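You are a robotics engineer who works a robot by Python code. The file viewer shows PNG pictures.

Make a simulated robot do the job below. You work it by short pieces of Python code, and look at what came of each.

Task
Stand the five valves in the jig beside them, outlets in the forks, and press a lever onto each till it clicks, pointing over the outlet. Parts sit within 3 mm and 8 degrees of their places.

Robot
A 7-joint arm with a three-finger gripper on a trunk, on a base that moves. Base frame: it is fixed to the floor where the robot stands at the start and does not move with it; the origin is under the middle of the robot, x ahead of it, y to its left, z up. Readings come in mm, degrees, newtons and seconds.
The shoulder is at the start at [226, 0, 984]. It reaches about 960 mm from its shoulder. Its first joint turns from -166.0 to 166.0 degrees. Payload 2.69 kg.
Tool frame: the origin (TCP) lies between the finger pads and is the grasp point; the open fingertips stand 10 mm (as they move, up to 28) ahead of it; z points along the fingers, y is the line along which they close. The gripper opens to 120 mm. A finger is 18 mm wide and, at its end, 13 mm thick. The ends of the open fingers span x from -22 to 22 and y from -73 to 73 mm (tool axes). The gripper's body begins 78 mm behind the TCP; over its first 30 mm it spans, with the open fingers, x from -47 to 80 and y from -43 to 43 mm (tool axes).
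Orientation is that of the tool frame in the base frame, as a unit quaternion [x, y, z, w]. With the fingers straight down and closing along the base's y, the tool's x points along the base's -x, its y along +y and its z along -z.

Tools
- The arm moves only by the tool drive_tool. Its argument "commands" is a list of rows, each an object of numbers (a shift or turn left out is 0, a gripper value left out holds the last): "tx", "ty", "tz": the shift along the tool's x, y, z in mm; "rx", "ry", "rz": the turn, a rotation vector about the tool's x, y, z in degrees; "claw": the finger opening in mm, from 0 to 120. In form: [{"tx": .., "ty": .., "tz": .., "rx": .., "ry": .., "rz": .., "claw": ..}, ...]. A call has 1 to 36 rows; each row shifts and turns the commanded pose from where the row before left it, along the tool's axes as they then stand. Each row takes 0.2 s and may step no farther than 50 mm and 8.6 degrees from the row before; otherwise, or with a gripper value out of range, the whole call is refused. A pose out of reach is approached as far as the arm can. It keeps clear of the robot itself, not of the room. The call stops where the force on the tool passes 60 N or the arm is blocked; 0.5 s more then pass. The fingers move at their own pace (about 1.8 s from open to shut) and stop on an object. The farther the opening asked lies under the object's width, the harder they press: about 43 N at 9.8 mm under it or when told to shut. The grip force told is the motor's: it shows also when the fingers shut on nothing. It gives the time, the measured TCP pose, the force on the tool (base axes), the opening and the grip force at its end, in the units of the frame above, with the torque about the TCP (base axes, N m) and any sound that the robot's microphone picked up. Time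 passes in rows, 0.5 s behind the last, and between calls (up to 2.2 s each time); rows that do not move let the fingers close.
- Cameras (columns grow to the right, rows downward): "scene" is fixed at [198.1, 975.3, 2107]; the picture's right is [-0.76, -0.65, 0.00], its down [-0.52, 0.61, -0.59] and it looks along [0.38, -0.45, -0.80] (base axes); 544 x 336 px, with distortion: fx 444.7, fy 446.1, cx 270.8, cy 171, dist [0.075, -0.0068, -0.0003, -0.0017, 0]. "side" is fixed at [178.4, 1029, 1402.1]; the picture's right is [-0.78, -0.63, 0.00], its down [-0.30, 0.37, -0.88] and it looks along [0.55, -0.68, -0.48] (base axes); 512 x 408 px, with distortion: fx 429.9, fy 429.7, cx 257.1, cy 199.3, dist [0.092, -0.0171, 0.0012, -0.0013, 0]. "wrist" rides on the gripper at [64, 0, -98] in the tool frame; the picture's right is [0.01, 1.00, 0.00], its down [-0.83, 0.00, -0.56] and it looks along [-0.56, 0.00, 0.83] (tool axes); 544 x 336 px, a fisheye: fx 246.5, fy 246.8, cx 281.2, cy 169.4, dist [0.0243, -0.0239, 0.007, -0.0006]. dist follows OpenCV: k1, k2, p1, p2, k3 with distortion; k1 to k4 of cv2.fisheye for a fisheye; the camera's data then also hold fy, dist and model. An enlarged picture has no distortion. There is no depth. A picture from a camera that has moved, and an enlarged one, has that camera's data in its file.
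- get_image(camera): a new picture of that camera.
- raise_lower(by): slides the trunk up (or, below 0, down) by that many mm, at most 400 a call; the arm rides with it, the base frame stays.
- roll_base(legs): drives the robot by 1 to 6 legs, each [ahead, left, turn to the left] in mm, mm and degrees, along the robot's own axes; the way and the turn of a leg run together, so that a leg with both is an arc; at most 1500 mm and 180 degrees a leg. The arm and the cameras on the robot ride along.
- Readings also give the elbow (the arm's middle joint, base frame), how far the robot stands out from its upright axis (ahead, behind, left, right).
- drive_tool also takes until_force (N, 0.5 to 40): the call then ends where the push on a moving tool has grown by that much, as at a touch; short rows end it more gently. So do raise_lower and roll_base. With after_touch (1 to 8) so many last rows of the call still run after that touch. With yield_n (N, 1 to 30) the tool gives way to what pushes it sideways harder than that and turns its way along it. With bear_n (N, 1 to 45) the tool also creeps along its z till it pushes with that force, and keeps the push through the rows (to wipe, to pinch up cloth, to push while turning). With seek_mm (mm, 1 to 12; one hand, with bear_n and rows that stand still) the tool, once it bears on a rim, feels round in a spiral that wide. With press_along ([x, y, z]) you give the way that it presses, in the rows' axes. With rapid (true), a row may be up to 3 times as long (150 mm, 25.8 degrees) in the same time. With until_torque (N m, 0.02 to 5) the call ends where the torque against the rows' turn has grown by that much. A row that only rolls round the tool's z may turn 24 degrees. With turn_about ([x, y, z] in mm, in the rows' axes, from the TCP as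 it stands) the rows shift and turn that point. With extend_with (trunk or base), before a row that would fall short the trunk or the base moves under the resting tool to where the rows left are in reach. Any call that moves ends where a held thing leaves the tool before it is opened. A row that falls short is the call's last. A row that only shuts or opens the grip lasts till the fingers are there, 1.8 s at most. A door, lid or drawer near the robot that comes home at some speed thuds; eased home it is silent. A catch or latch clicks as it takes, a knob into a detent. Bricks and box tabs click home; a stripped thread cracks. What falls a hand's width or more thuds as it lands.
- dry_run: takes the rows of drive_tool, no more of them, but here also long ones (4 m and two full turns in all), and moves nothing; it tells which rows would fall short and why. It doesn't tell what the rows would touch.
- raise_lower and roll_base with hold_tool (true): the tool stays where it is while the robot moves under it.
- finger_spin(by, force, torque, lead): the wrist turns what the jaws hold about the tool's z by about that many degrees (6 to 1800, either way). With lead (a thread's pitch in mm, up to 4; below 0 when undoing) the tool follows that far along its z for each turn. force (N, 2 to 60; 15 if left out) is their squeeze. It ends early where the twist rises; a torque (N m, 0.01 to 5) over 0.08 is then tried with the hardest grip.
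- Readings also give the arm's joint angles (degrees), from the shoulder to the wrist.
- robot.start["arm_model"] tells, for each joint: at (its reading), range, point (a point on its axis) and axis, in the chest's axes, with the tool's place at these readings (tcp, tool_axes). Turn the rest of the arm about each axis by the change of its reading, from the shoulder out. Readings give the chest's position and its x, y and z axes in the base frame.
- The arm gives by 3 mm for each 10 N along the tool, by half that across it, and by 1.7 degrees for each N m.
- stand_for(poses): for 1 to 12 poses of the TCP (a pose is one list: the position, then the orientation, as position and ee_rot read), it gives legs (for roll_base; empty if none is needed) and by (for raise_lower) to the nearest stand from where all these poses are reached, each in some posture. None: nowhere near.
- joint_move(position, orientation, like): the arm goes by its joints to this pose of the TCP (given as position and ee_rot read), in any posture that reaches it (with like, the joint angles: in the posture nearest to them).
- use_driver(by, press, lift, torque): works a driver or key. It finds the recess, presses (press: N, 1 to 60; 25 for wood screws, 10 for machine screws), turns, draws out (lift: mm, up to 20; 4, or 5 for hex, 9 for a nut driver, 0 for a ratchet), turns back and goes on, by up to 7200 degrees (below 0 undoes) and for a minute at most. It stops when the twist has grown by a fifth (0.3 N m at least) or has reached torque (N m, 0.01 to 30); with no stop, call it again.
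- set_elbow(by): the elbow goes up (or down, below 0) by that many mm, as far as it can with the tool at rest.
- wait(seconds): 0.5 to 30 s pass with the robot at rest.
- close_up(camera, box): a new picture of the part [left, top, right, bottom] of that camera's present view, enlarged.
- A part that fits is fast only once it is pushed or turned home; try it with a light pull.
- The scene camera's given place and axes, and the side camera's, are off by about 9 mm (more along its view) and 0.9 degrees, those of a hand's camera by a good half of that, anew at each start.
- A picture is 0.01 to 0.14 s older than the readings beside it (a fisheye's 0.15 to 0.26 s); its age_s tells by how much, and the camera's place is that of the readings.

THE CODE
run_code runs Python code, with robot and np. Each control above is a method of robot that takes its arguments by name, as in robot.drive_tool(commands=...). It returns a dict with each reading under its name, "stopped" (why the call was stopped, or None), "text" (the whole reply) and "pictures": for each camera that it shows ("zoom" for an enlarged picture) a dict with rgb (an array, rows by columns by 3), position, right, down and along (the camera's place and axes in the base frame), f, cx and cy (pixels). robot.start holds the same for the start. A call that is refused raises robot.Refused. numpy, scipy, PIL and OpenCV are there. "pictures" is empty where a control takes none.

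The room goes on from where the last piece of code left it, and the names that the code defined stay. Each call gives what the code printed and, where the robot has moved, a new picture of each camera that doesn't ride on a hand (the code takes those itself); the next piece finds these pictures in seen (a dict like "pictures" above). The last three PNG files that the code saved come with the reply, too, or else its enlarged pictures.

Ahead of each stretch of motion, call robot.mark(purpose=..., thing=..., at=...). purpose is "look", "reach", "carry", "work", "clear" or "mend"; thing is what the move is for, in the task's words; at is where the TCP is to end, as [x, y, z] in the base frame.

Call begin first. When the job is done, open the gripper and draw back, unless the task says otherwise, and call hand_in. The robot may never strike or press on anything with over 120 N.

Request:
begin()

```text
The code runs in /workdir/runs/start0.
time_s: 0.0
position: [370.1, 337.4, 1083.5]
ee_rot: [0.001, 1.0, 0.0, 0.0]
ft_force: [-0.3, -0.4, -0.7]
ft_torque: [-0.02, 0.0, 0.03]
finger_gap: 119.8
grip_force: 0.0
joint angles: [-6.7, 114.4, -54.3, 104.4, -54.2, 114.3, -53.0]
elbow: [541.9, 66.2, 1150.8]
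trunk travel left (down, up): [-561.0, 52.0]
robot x, y, heading: [0.3, 4.5, 0.1]
stands out: [615.0, 306.0, 420.0, 306.0]
chest position: [126.9, 0.4, 984.7]
chest axes: [[1.0, 0.0, 0.0], [0.0, 1.0, 0.0], [0.0, 0.0, 1.0]]
at 0 s; pictures: scene, side
```

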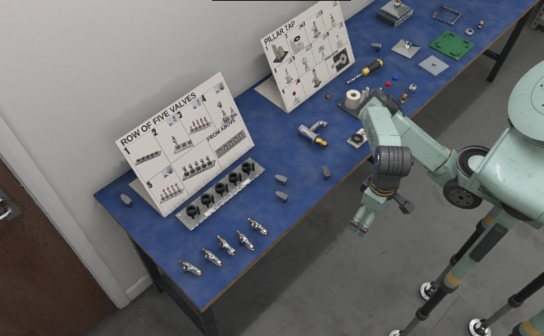

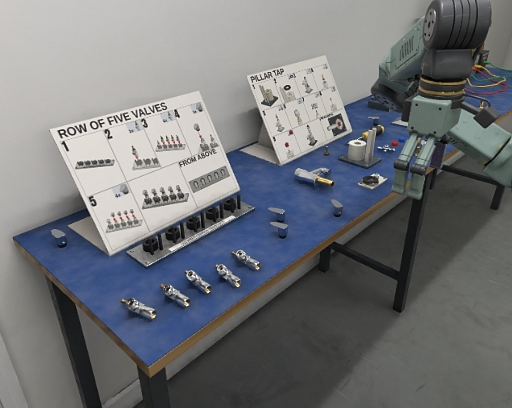

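```python
print(robot.start.keys())
print(robot.start['arm_model'])
from PIL import Image
def save(p,name): Image.fromarray(p['rgb']).save(name)
r=robot.close_up(camera='side',box=[40,85,250,260]); save(r['pictures']['zoom'],'a.png'); print(r['text'])
print({k:v for k,v in r['pictures']['zoom'].items() if k!='rgb'}, r['pictures']['zoom']['rgb'].shape)
r=robot.close_up(camera='side',box=[110,190,280,330]); save(r['pictures']['zoom'],'b.png')
r=robot.close_up(camera='scene',box=[165,150,345,290]); save(r['pictures']['zoom'],'c.png')
```

```text
dict_keys(['stopped', 'text', 'time_s', 'position', 'ee_rot', 'ft_force', 'ft_torque', 'finger_gap', 'grip_force', 'joint angles', 'elbow', 'trunk travel left (down, up)', 'robot x, y, heading', 'stands out', 'chest position', 'chest axes', 'pictures', 'arm_model'])
{'at': [-6.68, 114.43, -54.3, 104.42, -54.21, 114.29, -53.01], 'range': [[-164.0, 164.0], [-66.0, 124.0], [-147.0, 147.0], [2.0, 147.0], [-164.0, 164.0], [-115.0, 115.0], [-172.0, 172.0]], 'point': [[100.0, 0.0, 100.0], [100.0, 0.0, 0.0], [197.7, 11.4, 44.7], [413.8, 65.6, 167.6], [378.5, 159.8, 233.8], [244.2, 338.0, 334.6], [244.2, 338.0, 264.6]], 'axis': [[0.0, 0.0, -1.0], [0.1162, -0.9932, 0.0], [0.9043, 0.1058, 0.4135], [-0.2657, -0.6186, 0.7394], [-0.5487, 0.7276, 0.4116], [-0.7984, -0.6022, 0.0002], [-0.0004, 0.0002, -1.0]], 'slides': [False, False, False, False, False, False, False], 'tcp': [244.1, 338.0, 99.2], 'tool_axes': [[-1.0, -0.0005, 0.0004], [-0.0005, 1.0, 0.0002], [-0.0004, 0.0002, -1.0]]}
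2.35 times; it has an f, cx and cy of its own
{'position': array([ 178.4, 1029. , 1402.1]), 'right': array([-0.7772, -0.6292,  0.    ]), 'down': array([-0.3024,  0.3736, -0.8769]), 'along': array([ 0.5518, -0.6815, -0.4807]), 'f': 1010.3, 'cx': 513.4, 'cy': 267.1, 'age_s': 0.035} (410, 512, 3)
at 0 s; pictures: a.png, b.png, c.png
```

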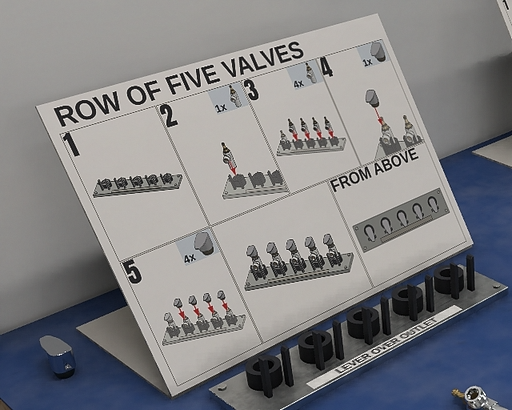

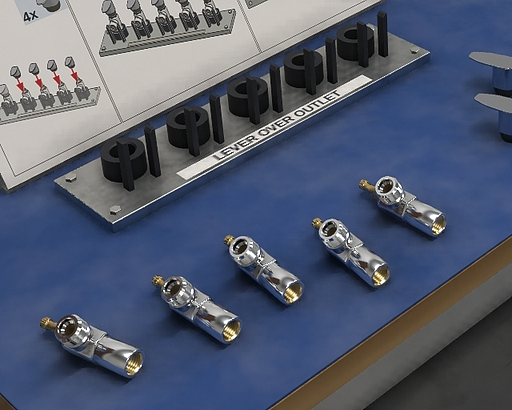

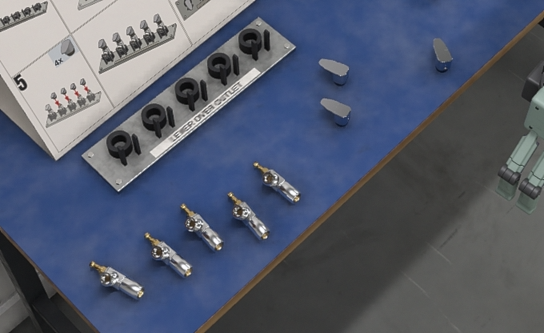

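```python
def zoom(cam,box,name=None,scale=2):
    r=robot.close_up(camera=cam,box=box); p=r['pictures']['zoom']
    if name:
        im=Image.fromarray(p['rgb']); im=im.resize((im.width*scale,im.height*scale),Image.LANCZOS); im.save(name)
    return p
zoom('side',[120,100,220,180],'a.png')
zoom('side',[135,155,235,235],'b.png')
zoom('side',[115,265,200,330],'c.png')
```

```text
at 0 s; pictures: a.png, b.png, c.png
```

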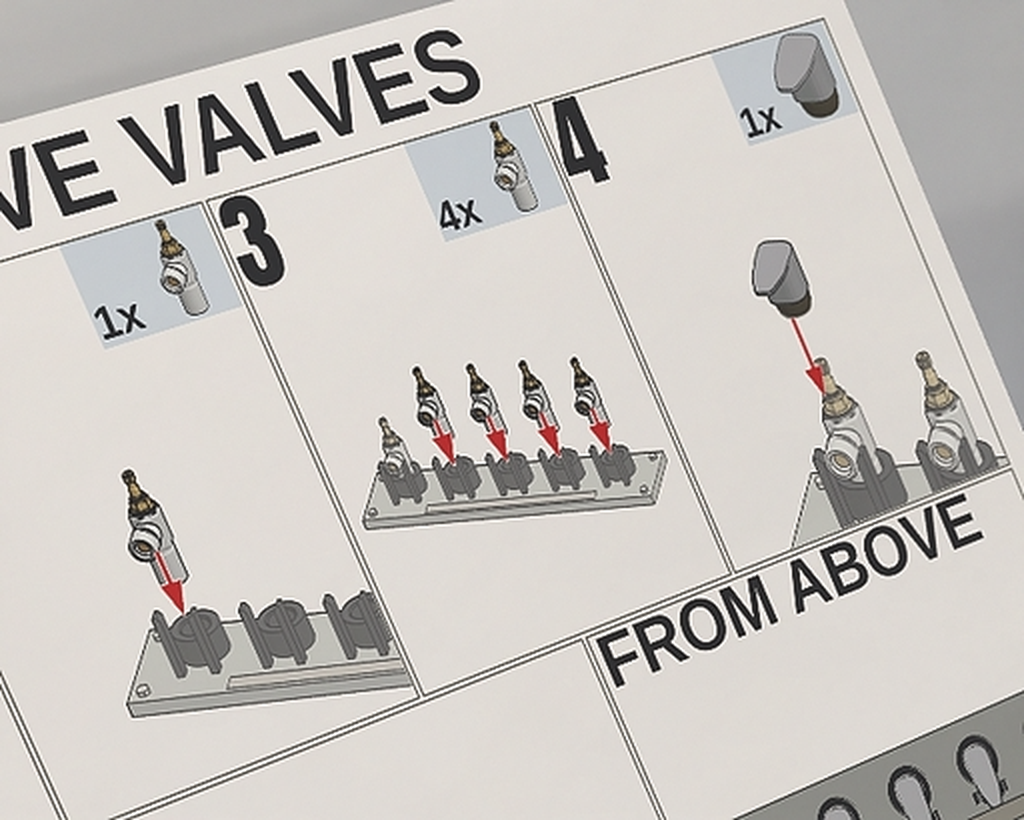

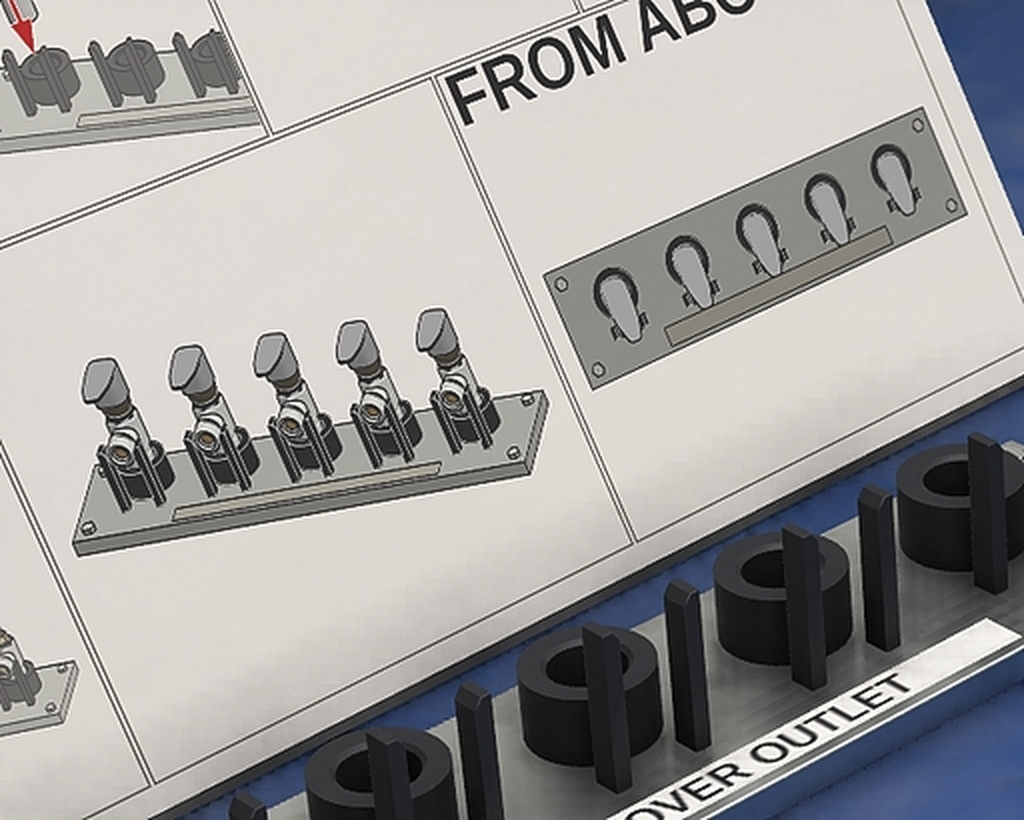

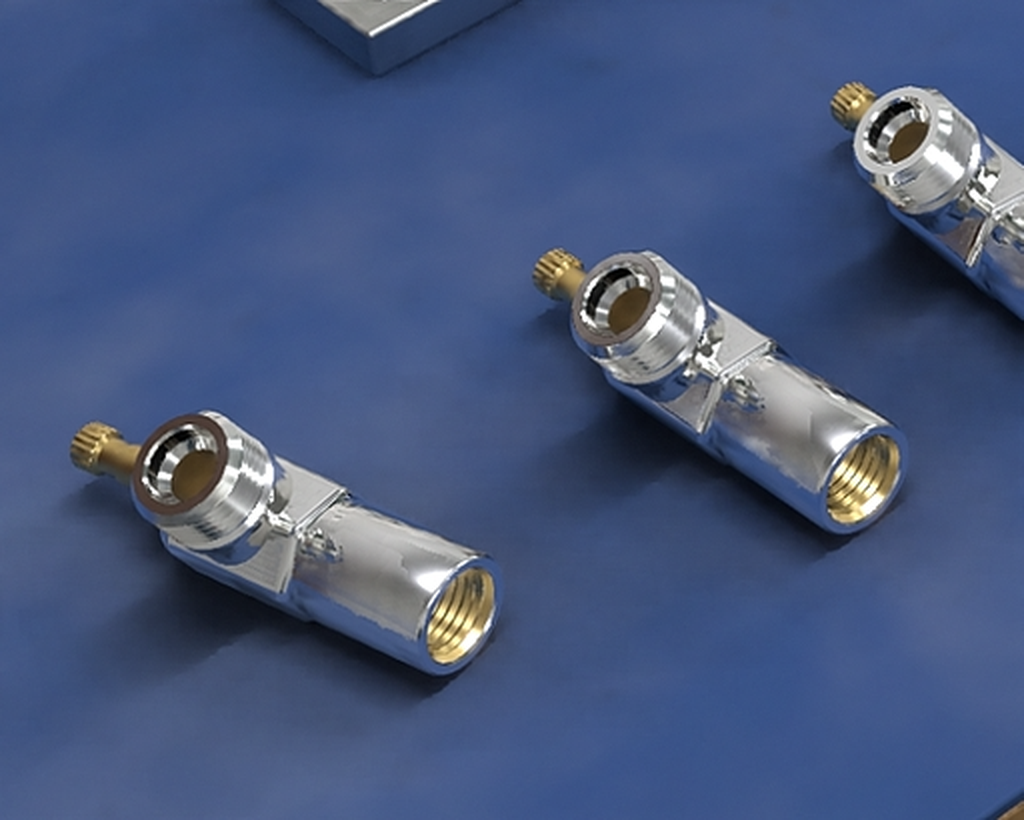

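```python
zoom('scene',[172,230,248,284],'a.png')
zoom('scene',[205,210,281,264],'b.png')
zoom('side',[185,240,270,305],'c.png')
```

```text
at 0 s; pictures: a.png, b.png, c.png
```

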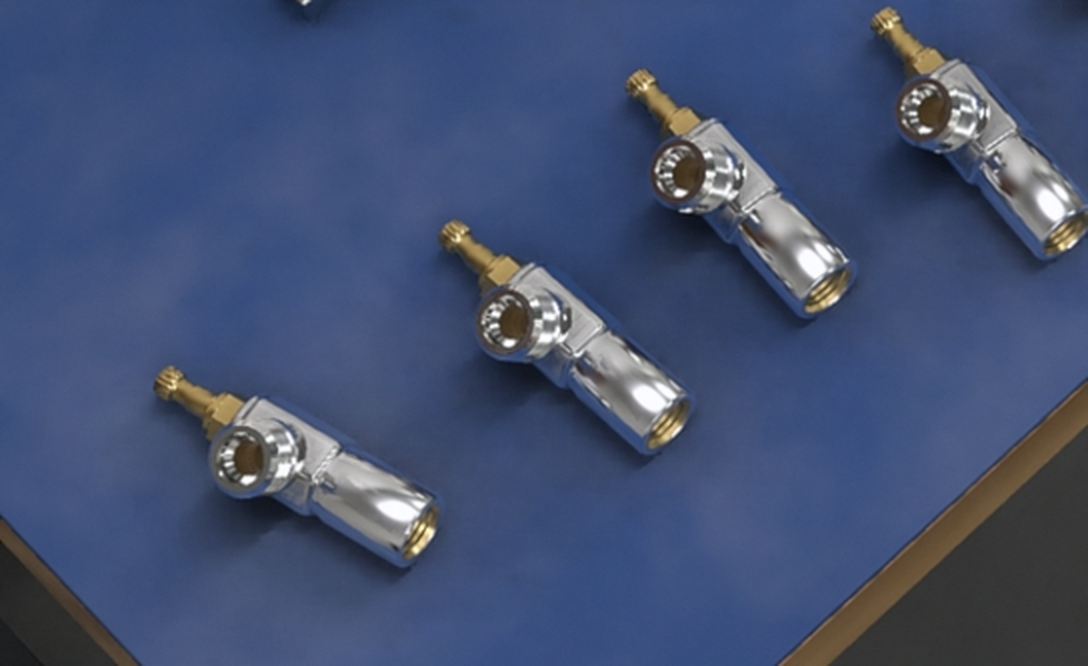

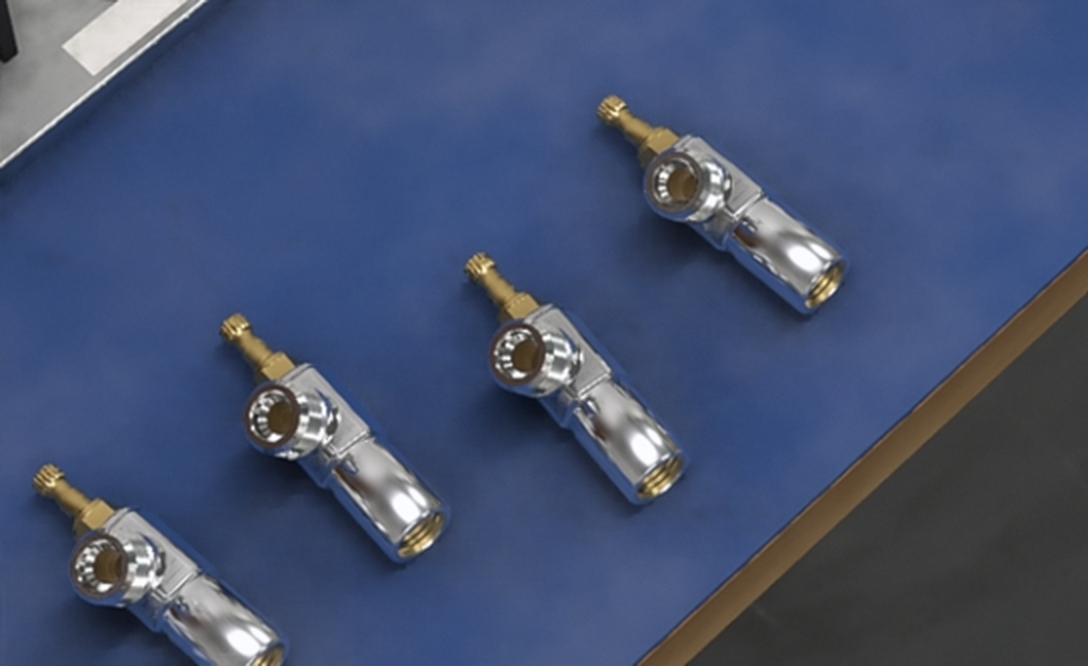

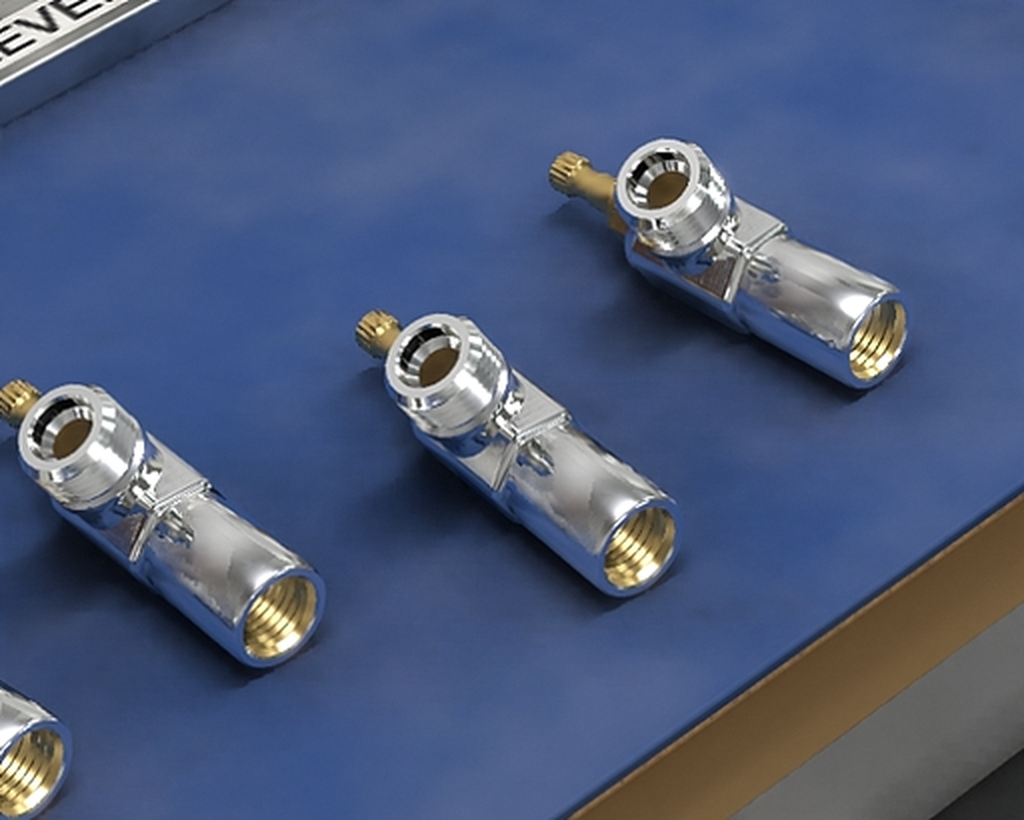

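```python
zoom('scene',[260,90,420,215],'a.png')
zoom('side',[250,110,420,250],'b.png')
p=robot.get_image(camera='wrist')['pictures']['wrist']; Image.fromarray(p['rgb']).resize((1088,672)).save('c.png'); print({k:v for k,v in p.items() if k!='rgb'})
```

```text
{'position': array([ 306.3,  338. , 1182.7]), 'right': array([-0.0065,  1.    ,  0.0016]), 'down': array([0.8313, 0.0044, 0.5557]), 'along': array([ 0.5557,  0.0049, -0.8313]), 'f': 246.5, 'cx': 281.2, 'cy': 169.4, 'fy': 246.8, 'dist': array([ 0.0243, -0.0239,  0.007 , -0.0006]), 'model': 'fisheye', 'age_s': 0.206}
at 0 s; pictures: a.png, b.png, c.png
```

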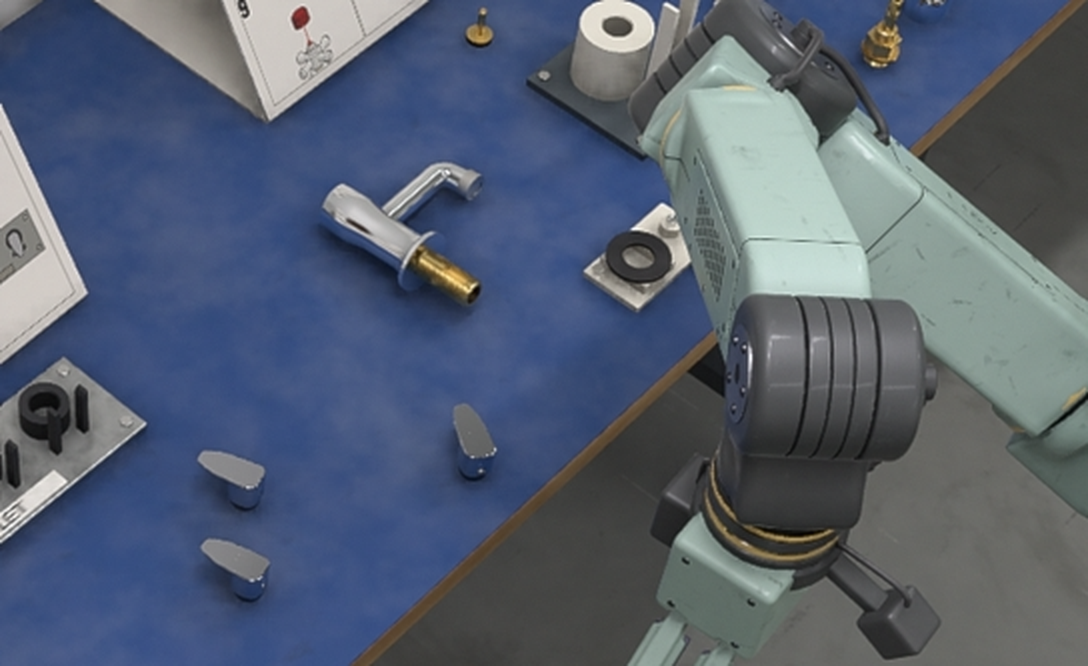

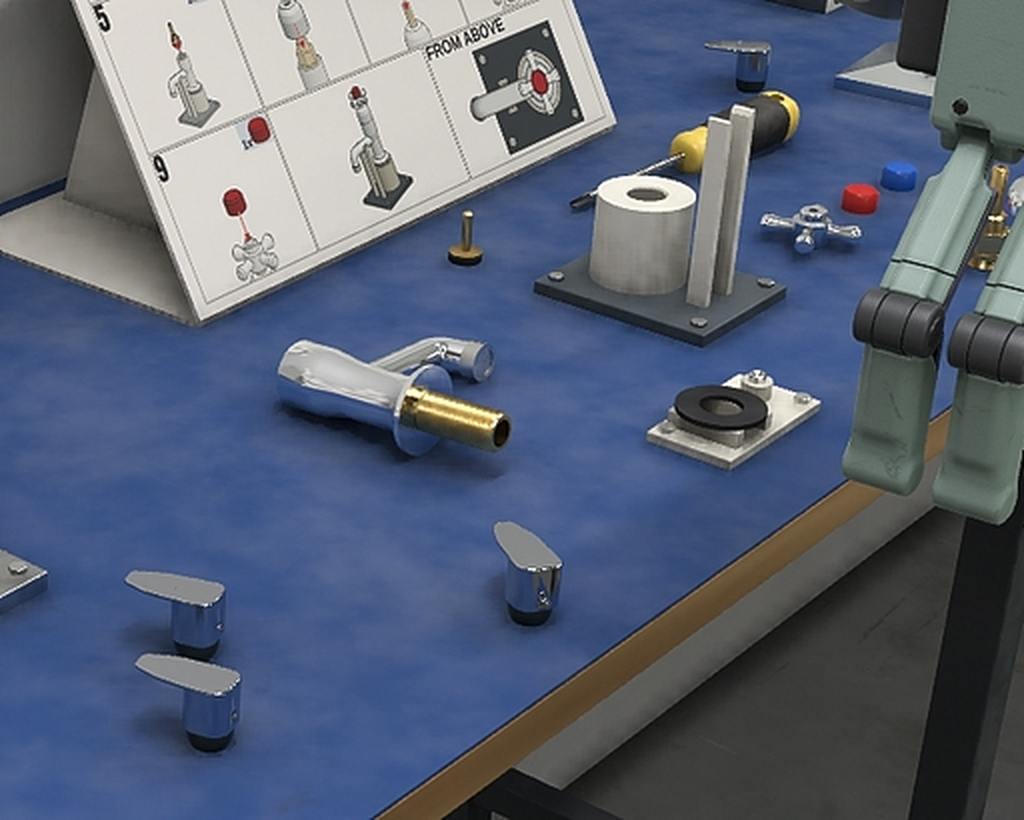

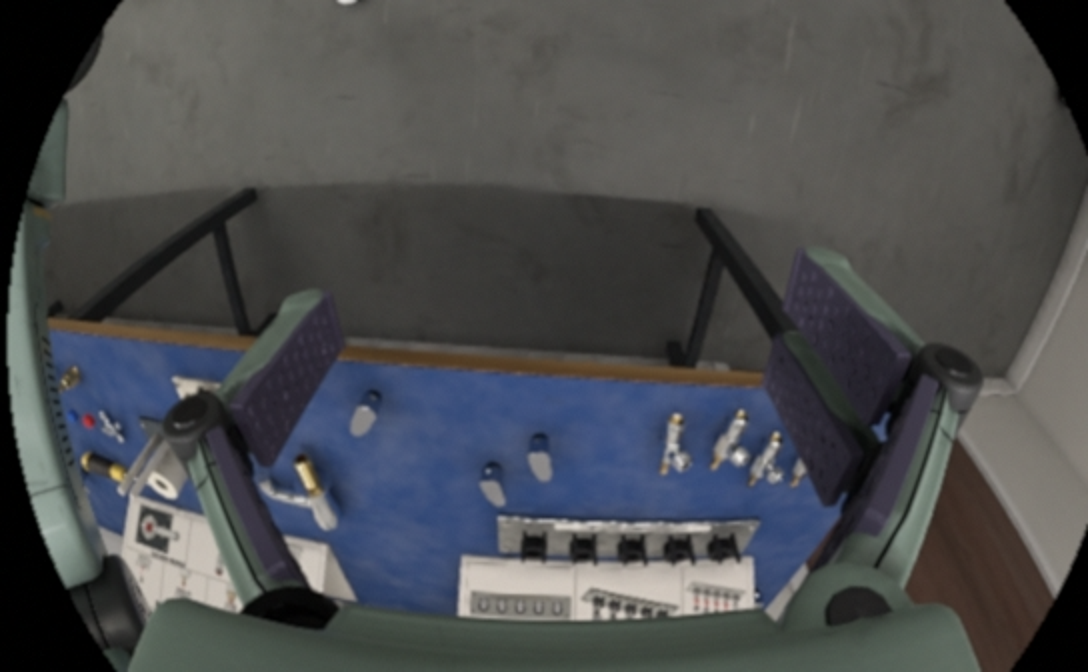

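```python
from PIL import ImageDraw
import cv2
from scipy.spatial.transform import Rotation as Rot
from scipy.optimize import least_squares
np.set_printoptions(precision=2,suppress=True,linewidth=160)
Z={}
def zoom(cam,box,key=None,name=None,scale=2):
    r=robot.close_up(camera=cam,box=box); p=r['pictures']['zoom']; p['cam']=cam
    if key: Z[key]=p
    if name:
        im=Image.fromarray(p['rgb']); im=im.resize((im.width*scale,im.height*scale),Image.LANCZOS); im.save(name)
    return p
def meta(p): return {k:v for k,v in p.items() if k!='rgb'}
print(meta(zoom('scene',[170,155,275,235],'sc_jig','a.png')))
print(meta(zoom('side',[122,185,260,280],'sd_jig','b.png')))
print(meta(zoom('wrist',[240,190,410,295],'w0_jig','c.png')))
```

```text
{'position': array([ 198.1,  975.3, 2107. ]), 'right': array([-0.76, -0.65,  0.  ]), 'down': array([-0.52,  0.61, -0.59]), 'along': array([ 0.38, -0.45, -0.8 ]), 'f': 1858.5, 'cx': 472.6, 'cy': 66.5, 'age_s': 0.042, 'cam': 'scene'}
{'position': array([ 178.4, 1029. , 1402.1]), 'right': array([-0.78, -0.63,  0.  ]), 'down': array([-0.3 ,  0.37, -0.88]), 'along': array([ 0.55, -0.68, -0.48]), 'f': 1611.0, 'cx': 501.1, 'cy': 80.9, 'age_s': 0.035, 'cam': 'side'}
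{'position': array([ 306.3,  338. , 1182.7]), 'right': array([-0.01,  1.  ,  0.  ]), 'down': array([0.83, 0.  , 0.56]), 'along': array([ 0.56,  0.  , -0.83]), 'f': 665.1, 'cx': 122.2, 'cy': 38.3, 'age_s': 0.206, 'cam': 'wrist'}
at 0 s; pictures: a.png, b.png, c.png
```

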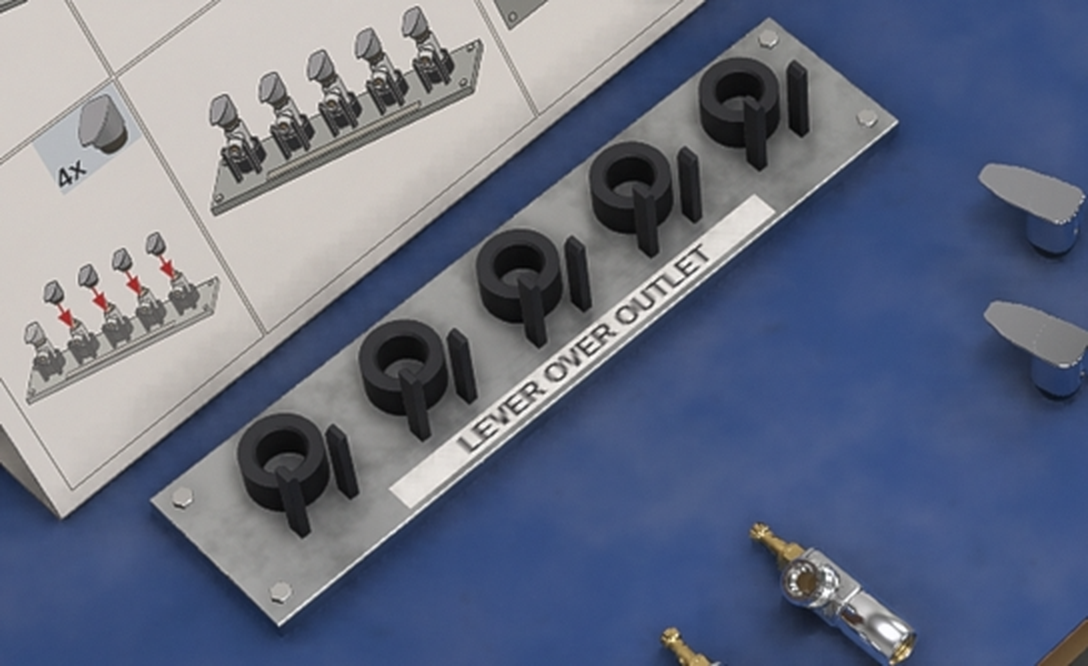

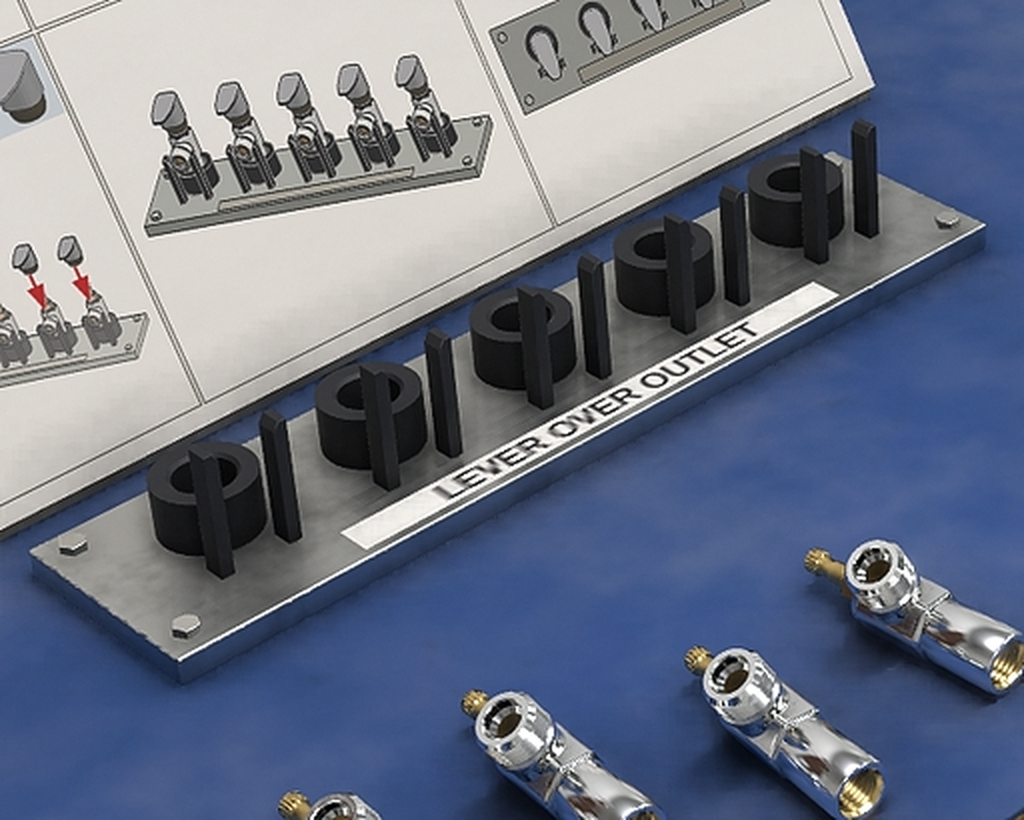

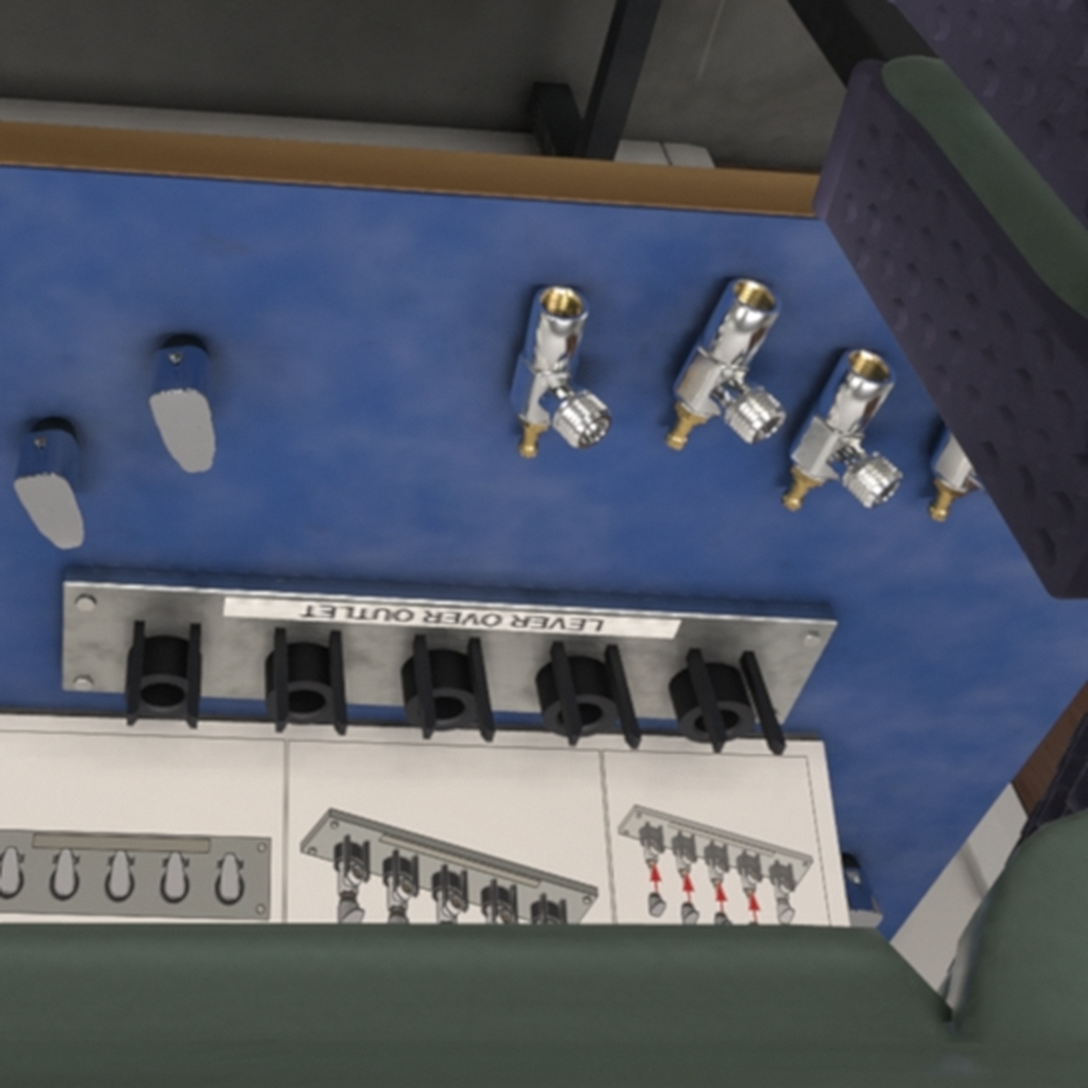

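```python
OBS=[]
def ob(key,d,scale=2):
    for n,(u,v) in d.items(): OBS.append((key,n,(u+0.5)/scale-0.5,(v+0.5)/scale-0.5))
CORR={'scene':np.zeros(6),'side':np.zeros(6),'wrist':np.zeros(6)}
def campose(p,corr=None):
    c=(corr or CORR)[p['cam']]
    R=np.array([p['right'],p['down'],p['along']]).T
    U,_,Vt=np.linalg.svd(R); R=U@Vt
    return np.array(p['position'])+R@c[:3], R@Rot.from_rotvec(np.radians(c[3:6])).as_matrix()
def proj(p,X,corr=None):
    C,R=campose(p,corr); x=(np.array(X)-C)@R
    return np.stack([p['f']*x[...,0]/x[...,2]+p['cx'],p['f']*x[...,1]/x[...,2]+p['cy']],-1)
def ray(p,u,v,scale=2):
    u=(u+0.5)/scale-0.5; v=(v+0.5)/scale-0.5
    C,R=campose(p); d=R@np.array([(u-p['cx'])/p['f'],(v-p['cy'])/p['f'],1]); return C,d/np.linalg.norm(d)
def onz(p,u,v,z,scale=2):
    C,d=ray(p,u,v,scale); return C+d*(z-C[2])/d[2]
def tri(rays):
    A=np.zeros((3,3));b=np.zeros(3)
    for C,d in rays:
        M=np.eye(3)-np.outer(d,d);A+=M;b+=M@C
    X=np.linalg.solve(A,b); return X,[np.linalg.norm(np.cross(X-C,d)) for C,d in rays]
def tri_name(n): return tri([ray(Z[k],u,v,1) for k,m,u,v in OBS if m==n])
ob('sc_jig',dict(bFL=(281,591),bBL=(182,496),bBR=(769,38),bFR=(867,117),cFL=(281,626),cBL=(150,501),cFR=(899,123),cBR=(769,17),r1=(282,449),r2=(401,355),r3=(517,263),r4=(630,174),r5=(739,89),s5=(760,533),o5=(801,580),i5=(903,651)))
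ob('sd_jig',dict(bFL=(186,624),bBL=(73,543),bFR=(947,218),cFL=(180,662),cBL=(30,552),cFR=(986,225),r1=(204,472),r2=(368,391),r3=(521,314),r4=(662,245),r5=(795,179),s5=(817,562),o5=(872,565),i5=(1008,665)))
ob('w0_jig',dict(bFR=(86,603),bBR=(83,683),bFL=(813,637),cFR=(65,583),cBR=(62,689),cFL=(836,622),r5=(164,694),r4=(300,700),r3=(441,708),r2=(580,714),r1=(720,721),s5=(528,450),o5=(592,429),i5=(563,303)))
for n in sorted(set(o[1] for o in OBS)):
    X,e=tri_name(n); print(n,X,np.round(e,1))
zoom('scene',[172,210,281,284],'sc_v','a.png')
zoom('side',[115,240,270,330],'sd_v','b.png')
zoom('wrist',[20,170,290,290],'w0_l','c.png')
```

```text
bBL [926.35 578.4  816.17] [8.5 8.5]
bBR [905.87 261.63 814.63] [3.8 3.8]
bFL [850.43 592.81 829.65] [10.8  8.5  7.3]
bFR [830.59 268.09 827.23] [9.2 8.5 6.7]
cBL [936.29 587.51 813.27] [8.3 8.3]
cBR [915.75 250.72 811.4 ] [3.4 3.4]
cFL [841.48 602.4  826.68] [10.2  8.4  6. ]
cFR [819.47 259.69 824.64] [9.2 8.6 6.2]
i5 [649.73 454.55 827.87] [9.8 6.6 6.7]
o5 [691.49 466.09 850.56] [9.8 7.  7. ]
r1 [888.21 553.5  846.6 ] [10.4  8.6  7.1]
r2 [885.65 490.38 844.72] [9.9 8.6 6.6]
r3 [882.06 427.19 844.21] [9.7 8.7 6.4]
r4 [879.03 363.38 842.43] [9.2 8.5 6.4]
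r5 [873.45 301.66 843.47] [9.3 8.7 6.8]
s5 [727.67 451.18 827.76] [9.4 7.3 5.7]
at 0 s; pictures: a.png, b.png, c.png
```

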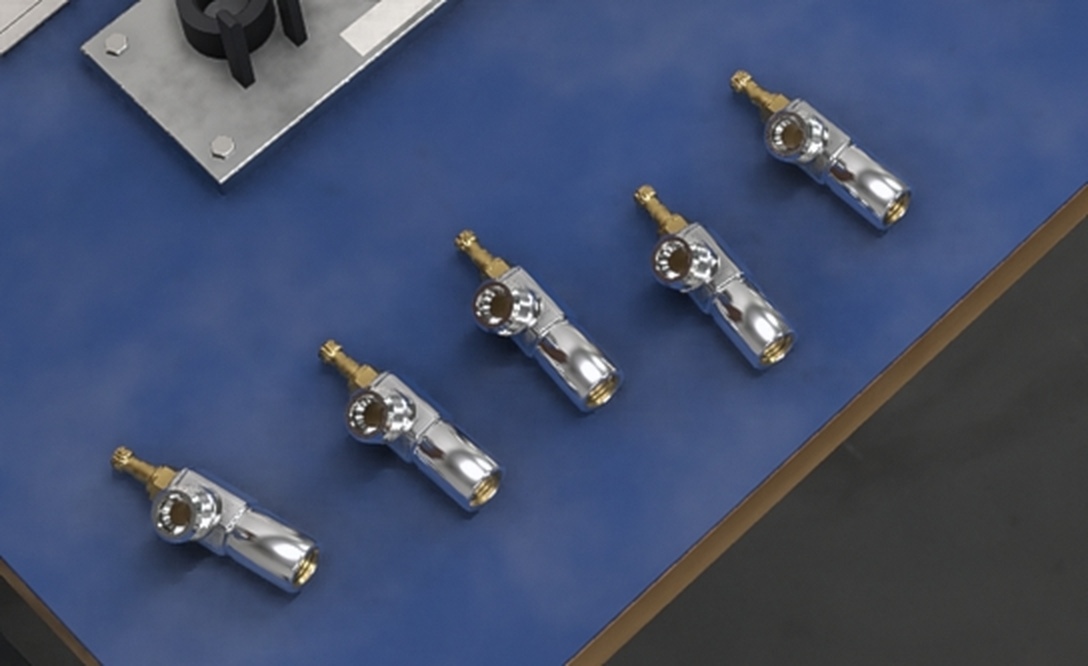

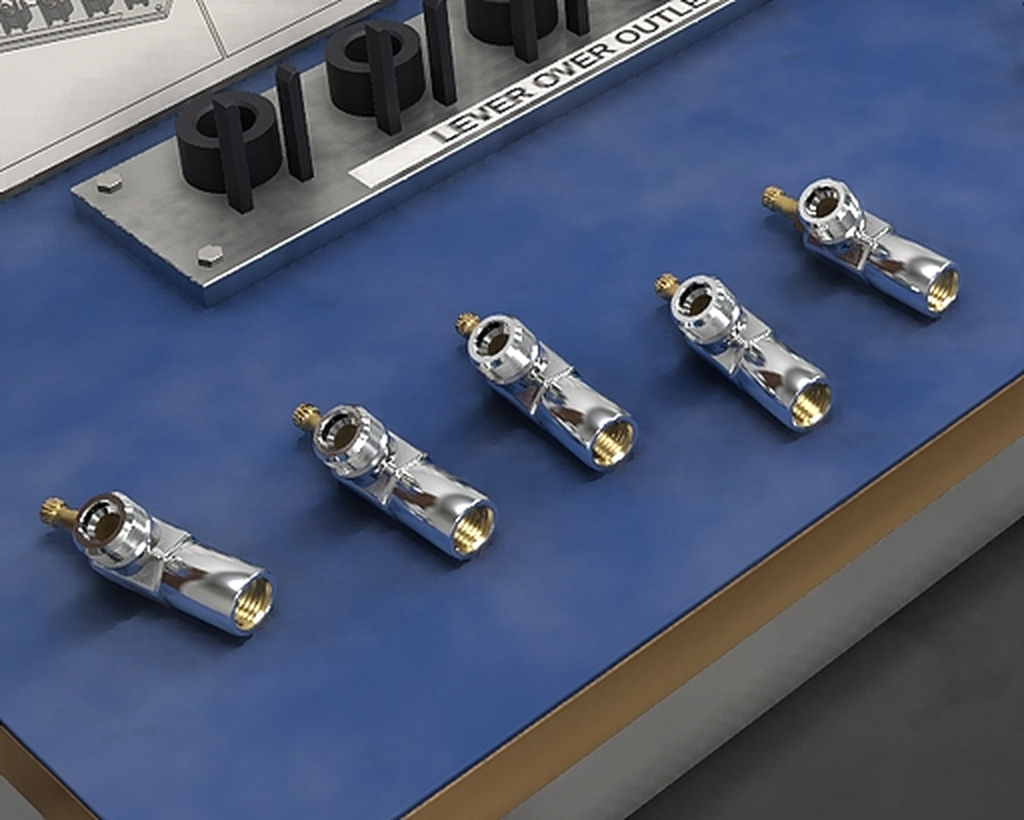

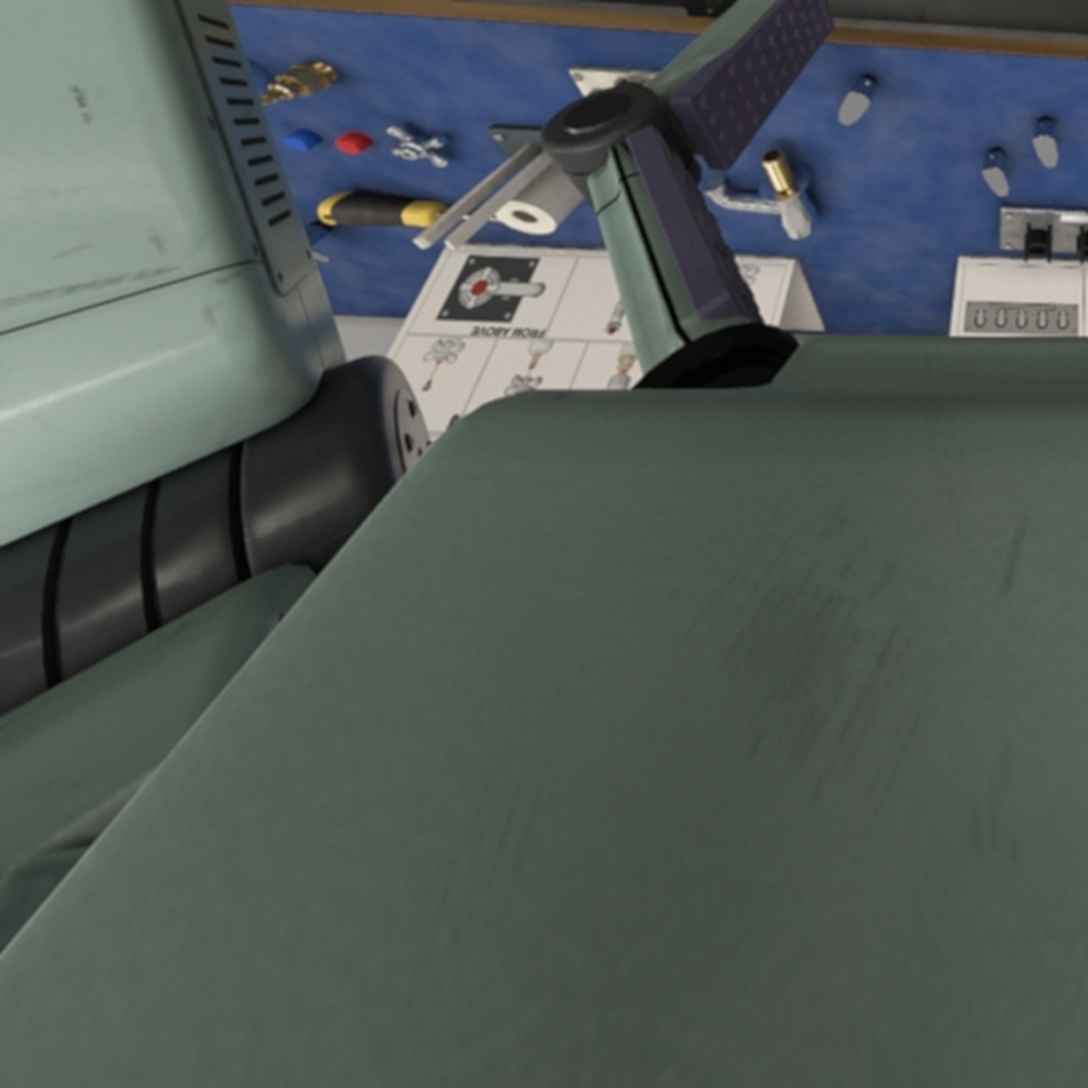

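```python
ob('sc_v',dict(s1=(122,460),o1=(174,516),i1=(305,572),s2=(331,352),o2=(367,416),i2=(485,491),s3=(466,242),o3=(494,305),i3=(601,392),s4=(645,197),o4=(673,261),i4=(777,350),s5=(741,82),o5=(786,136),i5=(897,210)))
ob('sd_v',dict(s1=(55,513),o1=(98,520),i1=(253,604),s2=(306,417),o2=(337,431),i2=(474,530),s3=(468,325),o3=(491,338),i3=(613,443),s4=(667,286),o4=(693,297),i4=(811,405),s5=(774,199),o5=(820,201),i5=(942,290)))
ob('w0_jig',dict(s4=(676,441),o4=(766,425),i4=(755,296),s3=(792,502),o3=(885,490),i3=(869,367),s2=(939,513)))
zoom('scene',[260,90,420,215],'sc_l','a.png')
zoom('side',[250,110,420,250],'sd_l','b.png')
zoom('wrist',[130,180,290,280],'w0_l2','c.png')
```

```text
at 0 s; pictures: a.png, b.png, c.png
```

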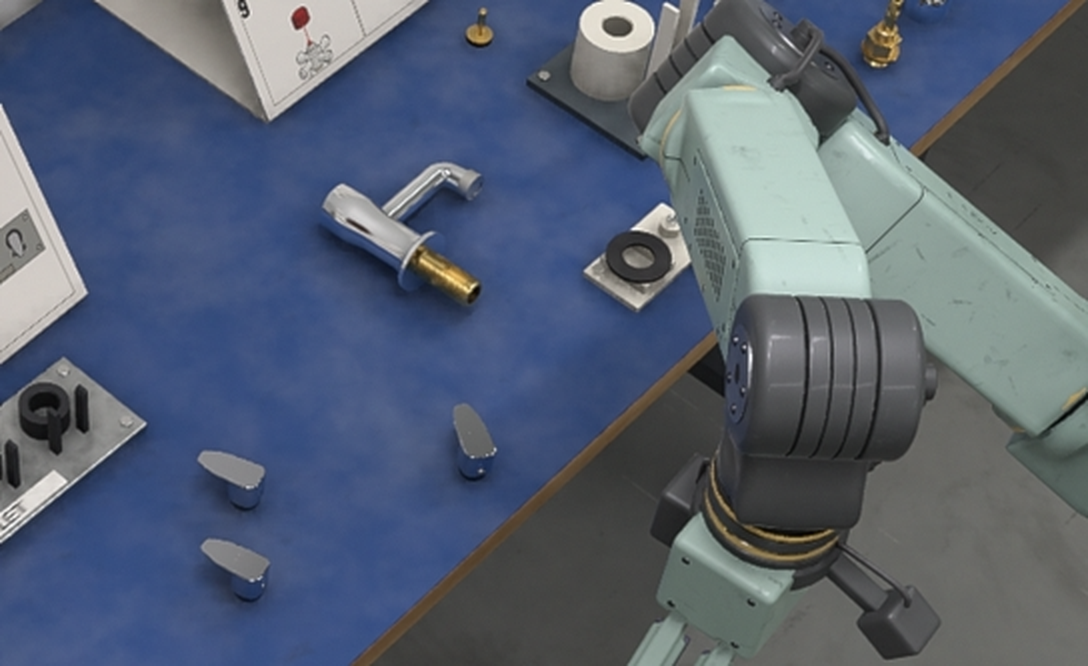

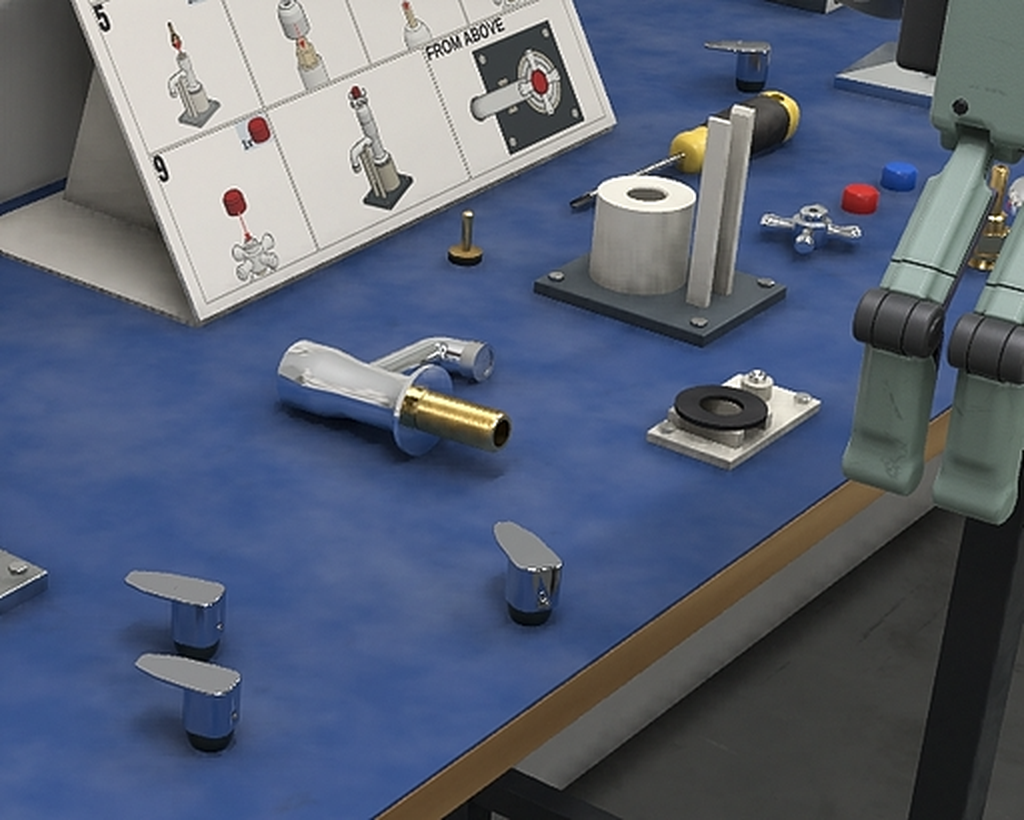

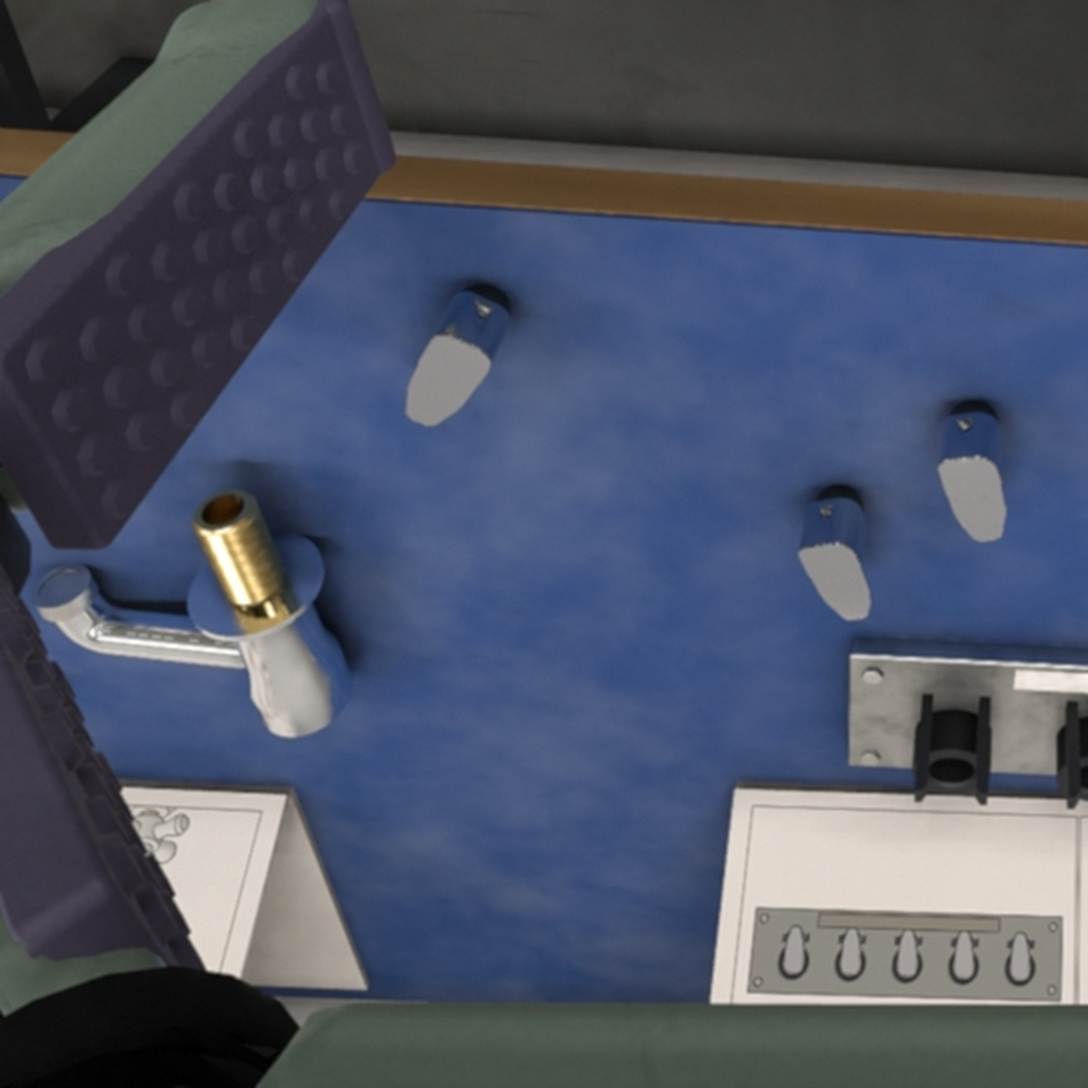

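```python
zoom('scene',[85,60,270,230],'sc_c','a.png')
zoom('side',[5,85,250,275],'sd_c','b.png')
zoom('scene',[330,10,450,110],'sc_f','c.png')
```

```text
at 0 s; pictures: a.png, b.png, c.png
```

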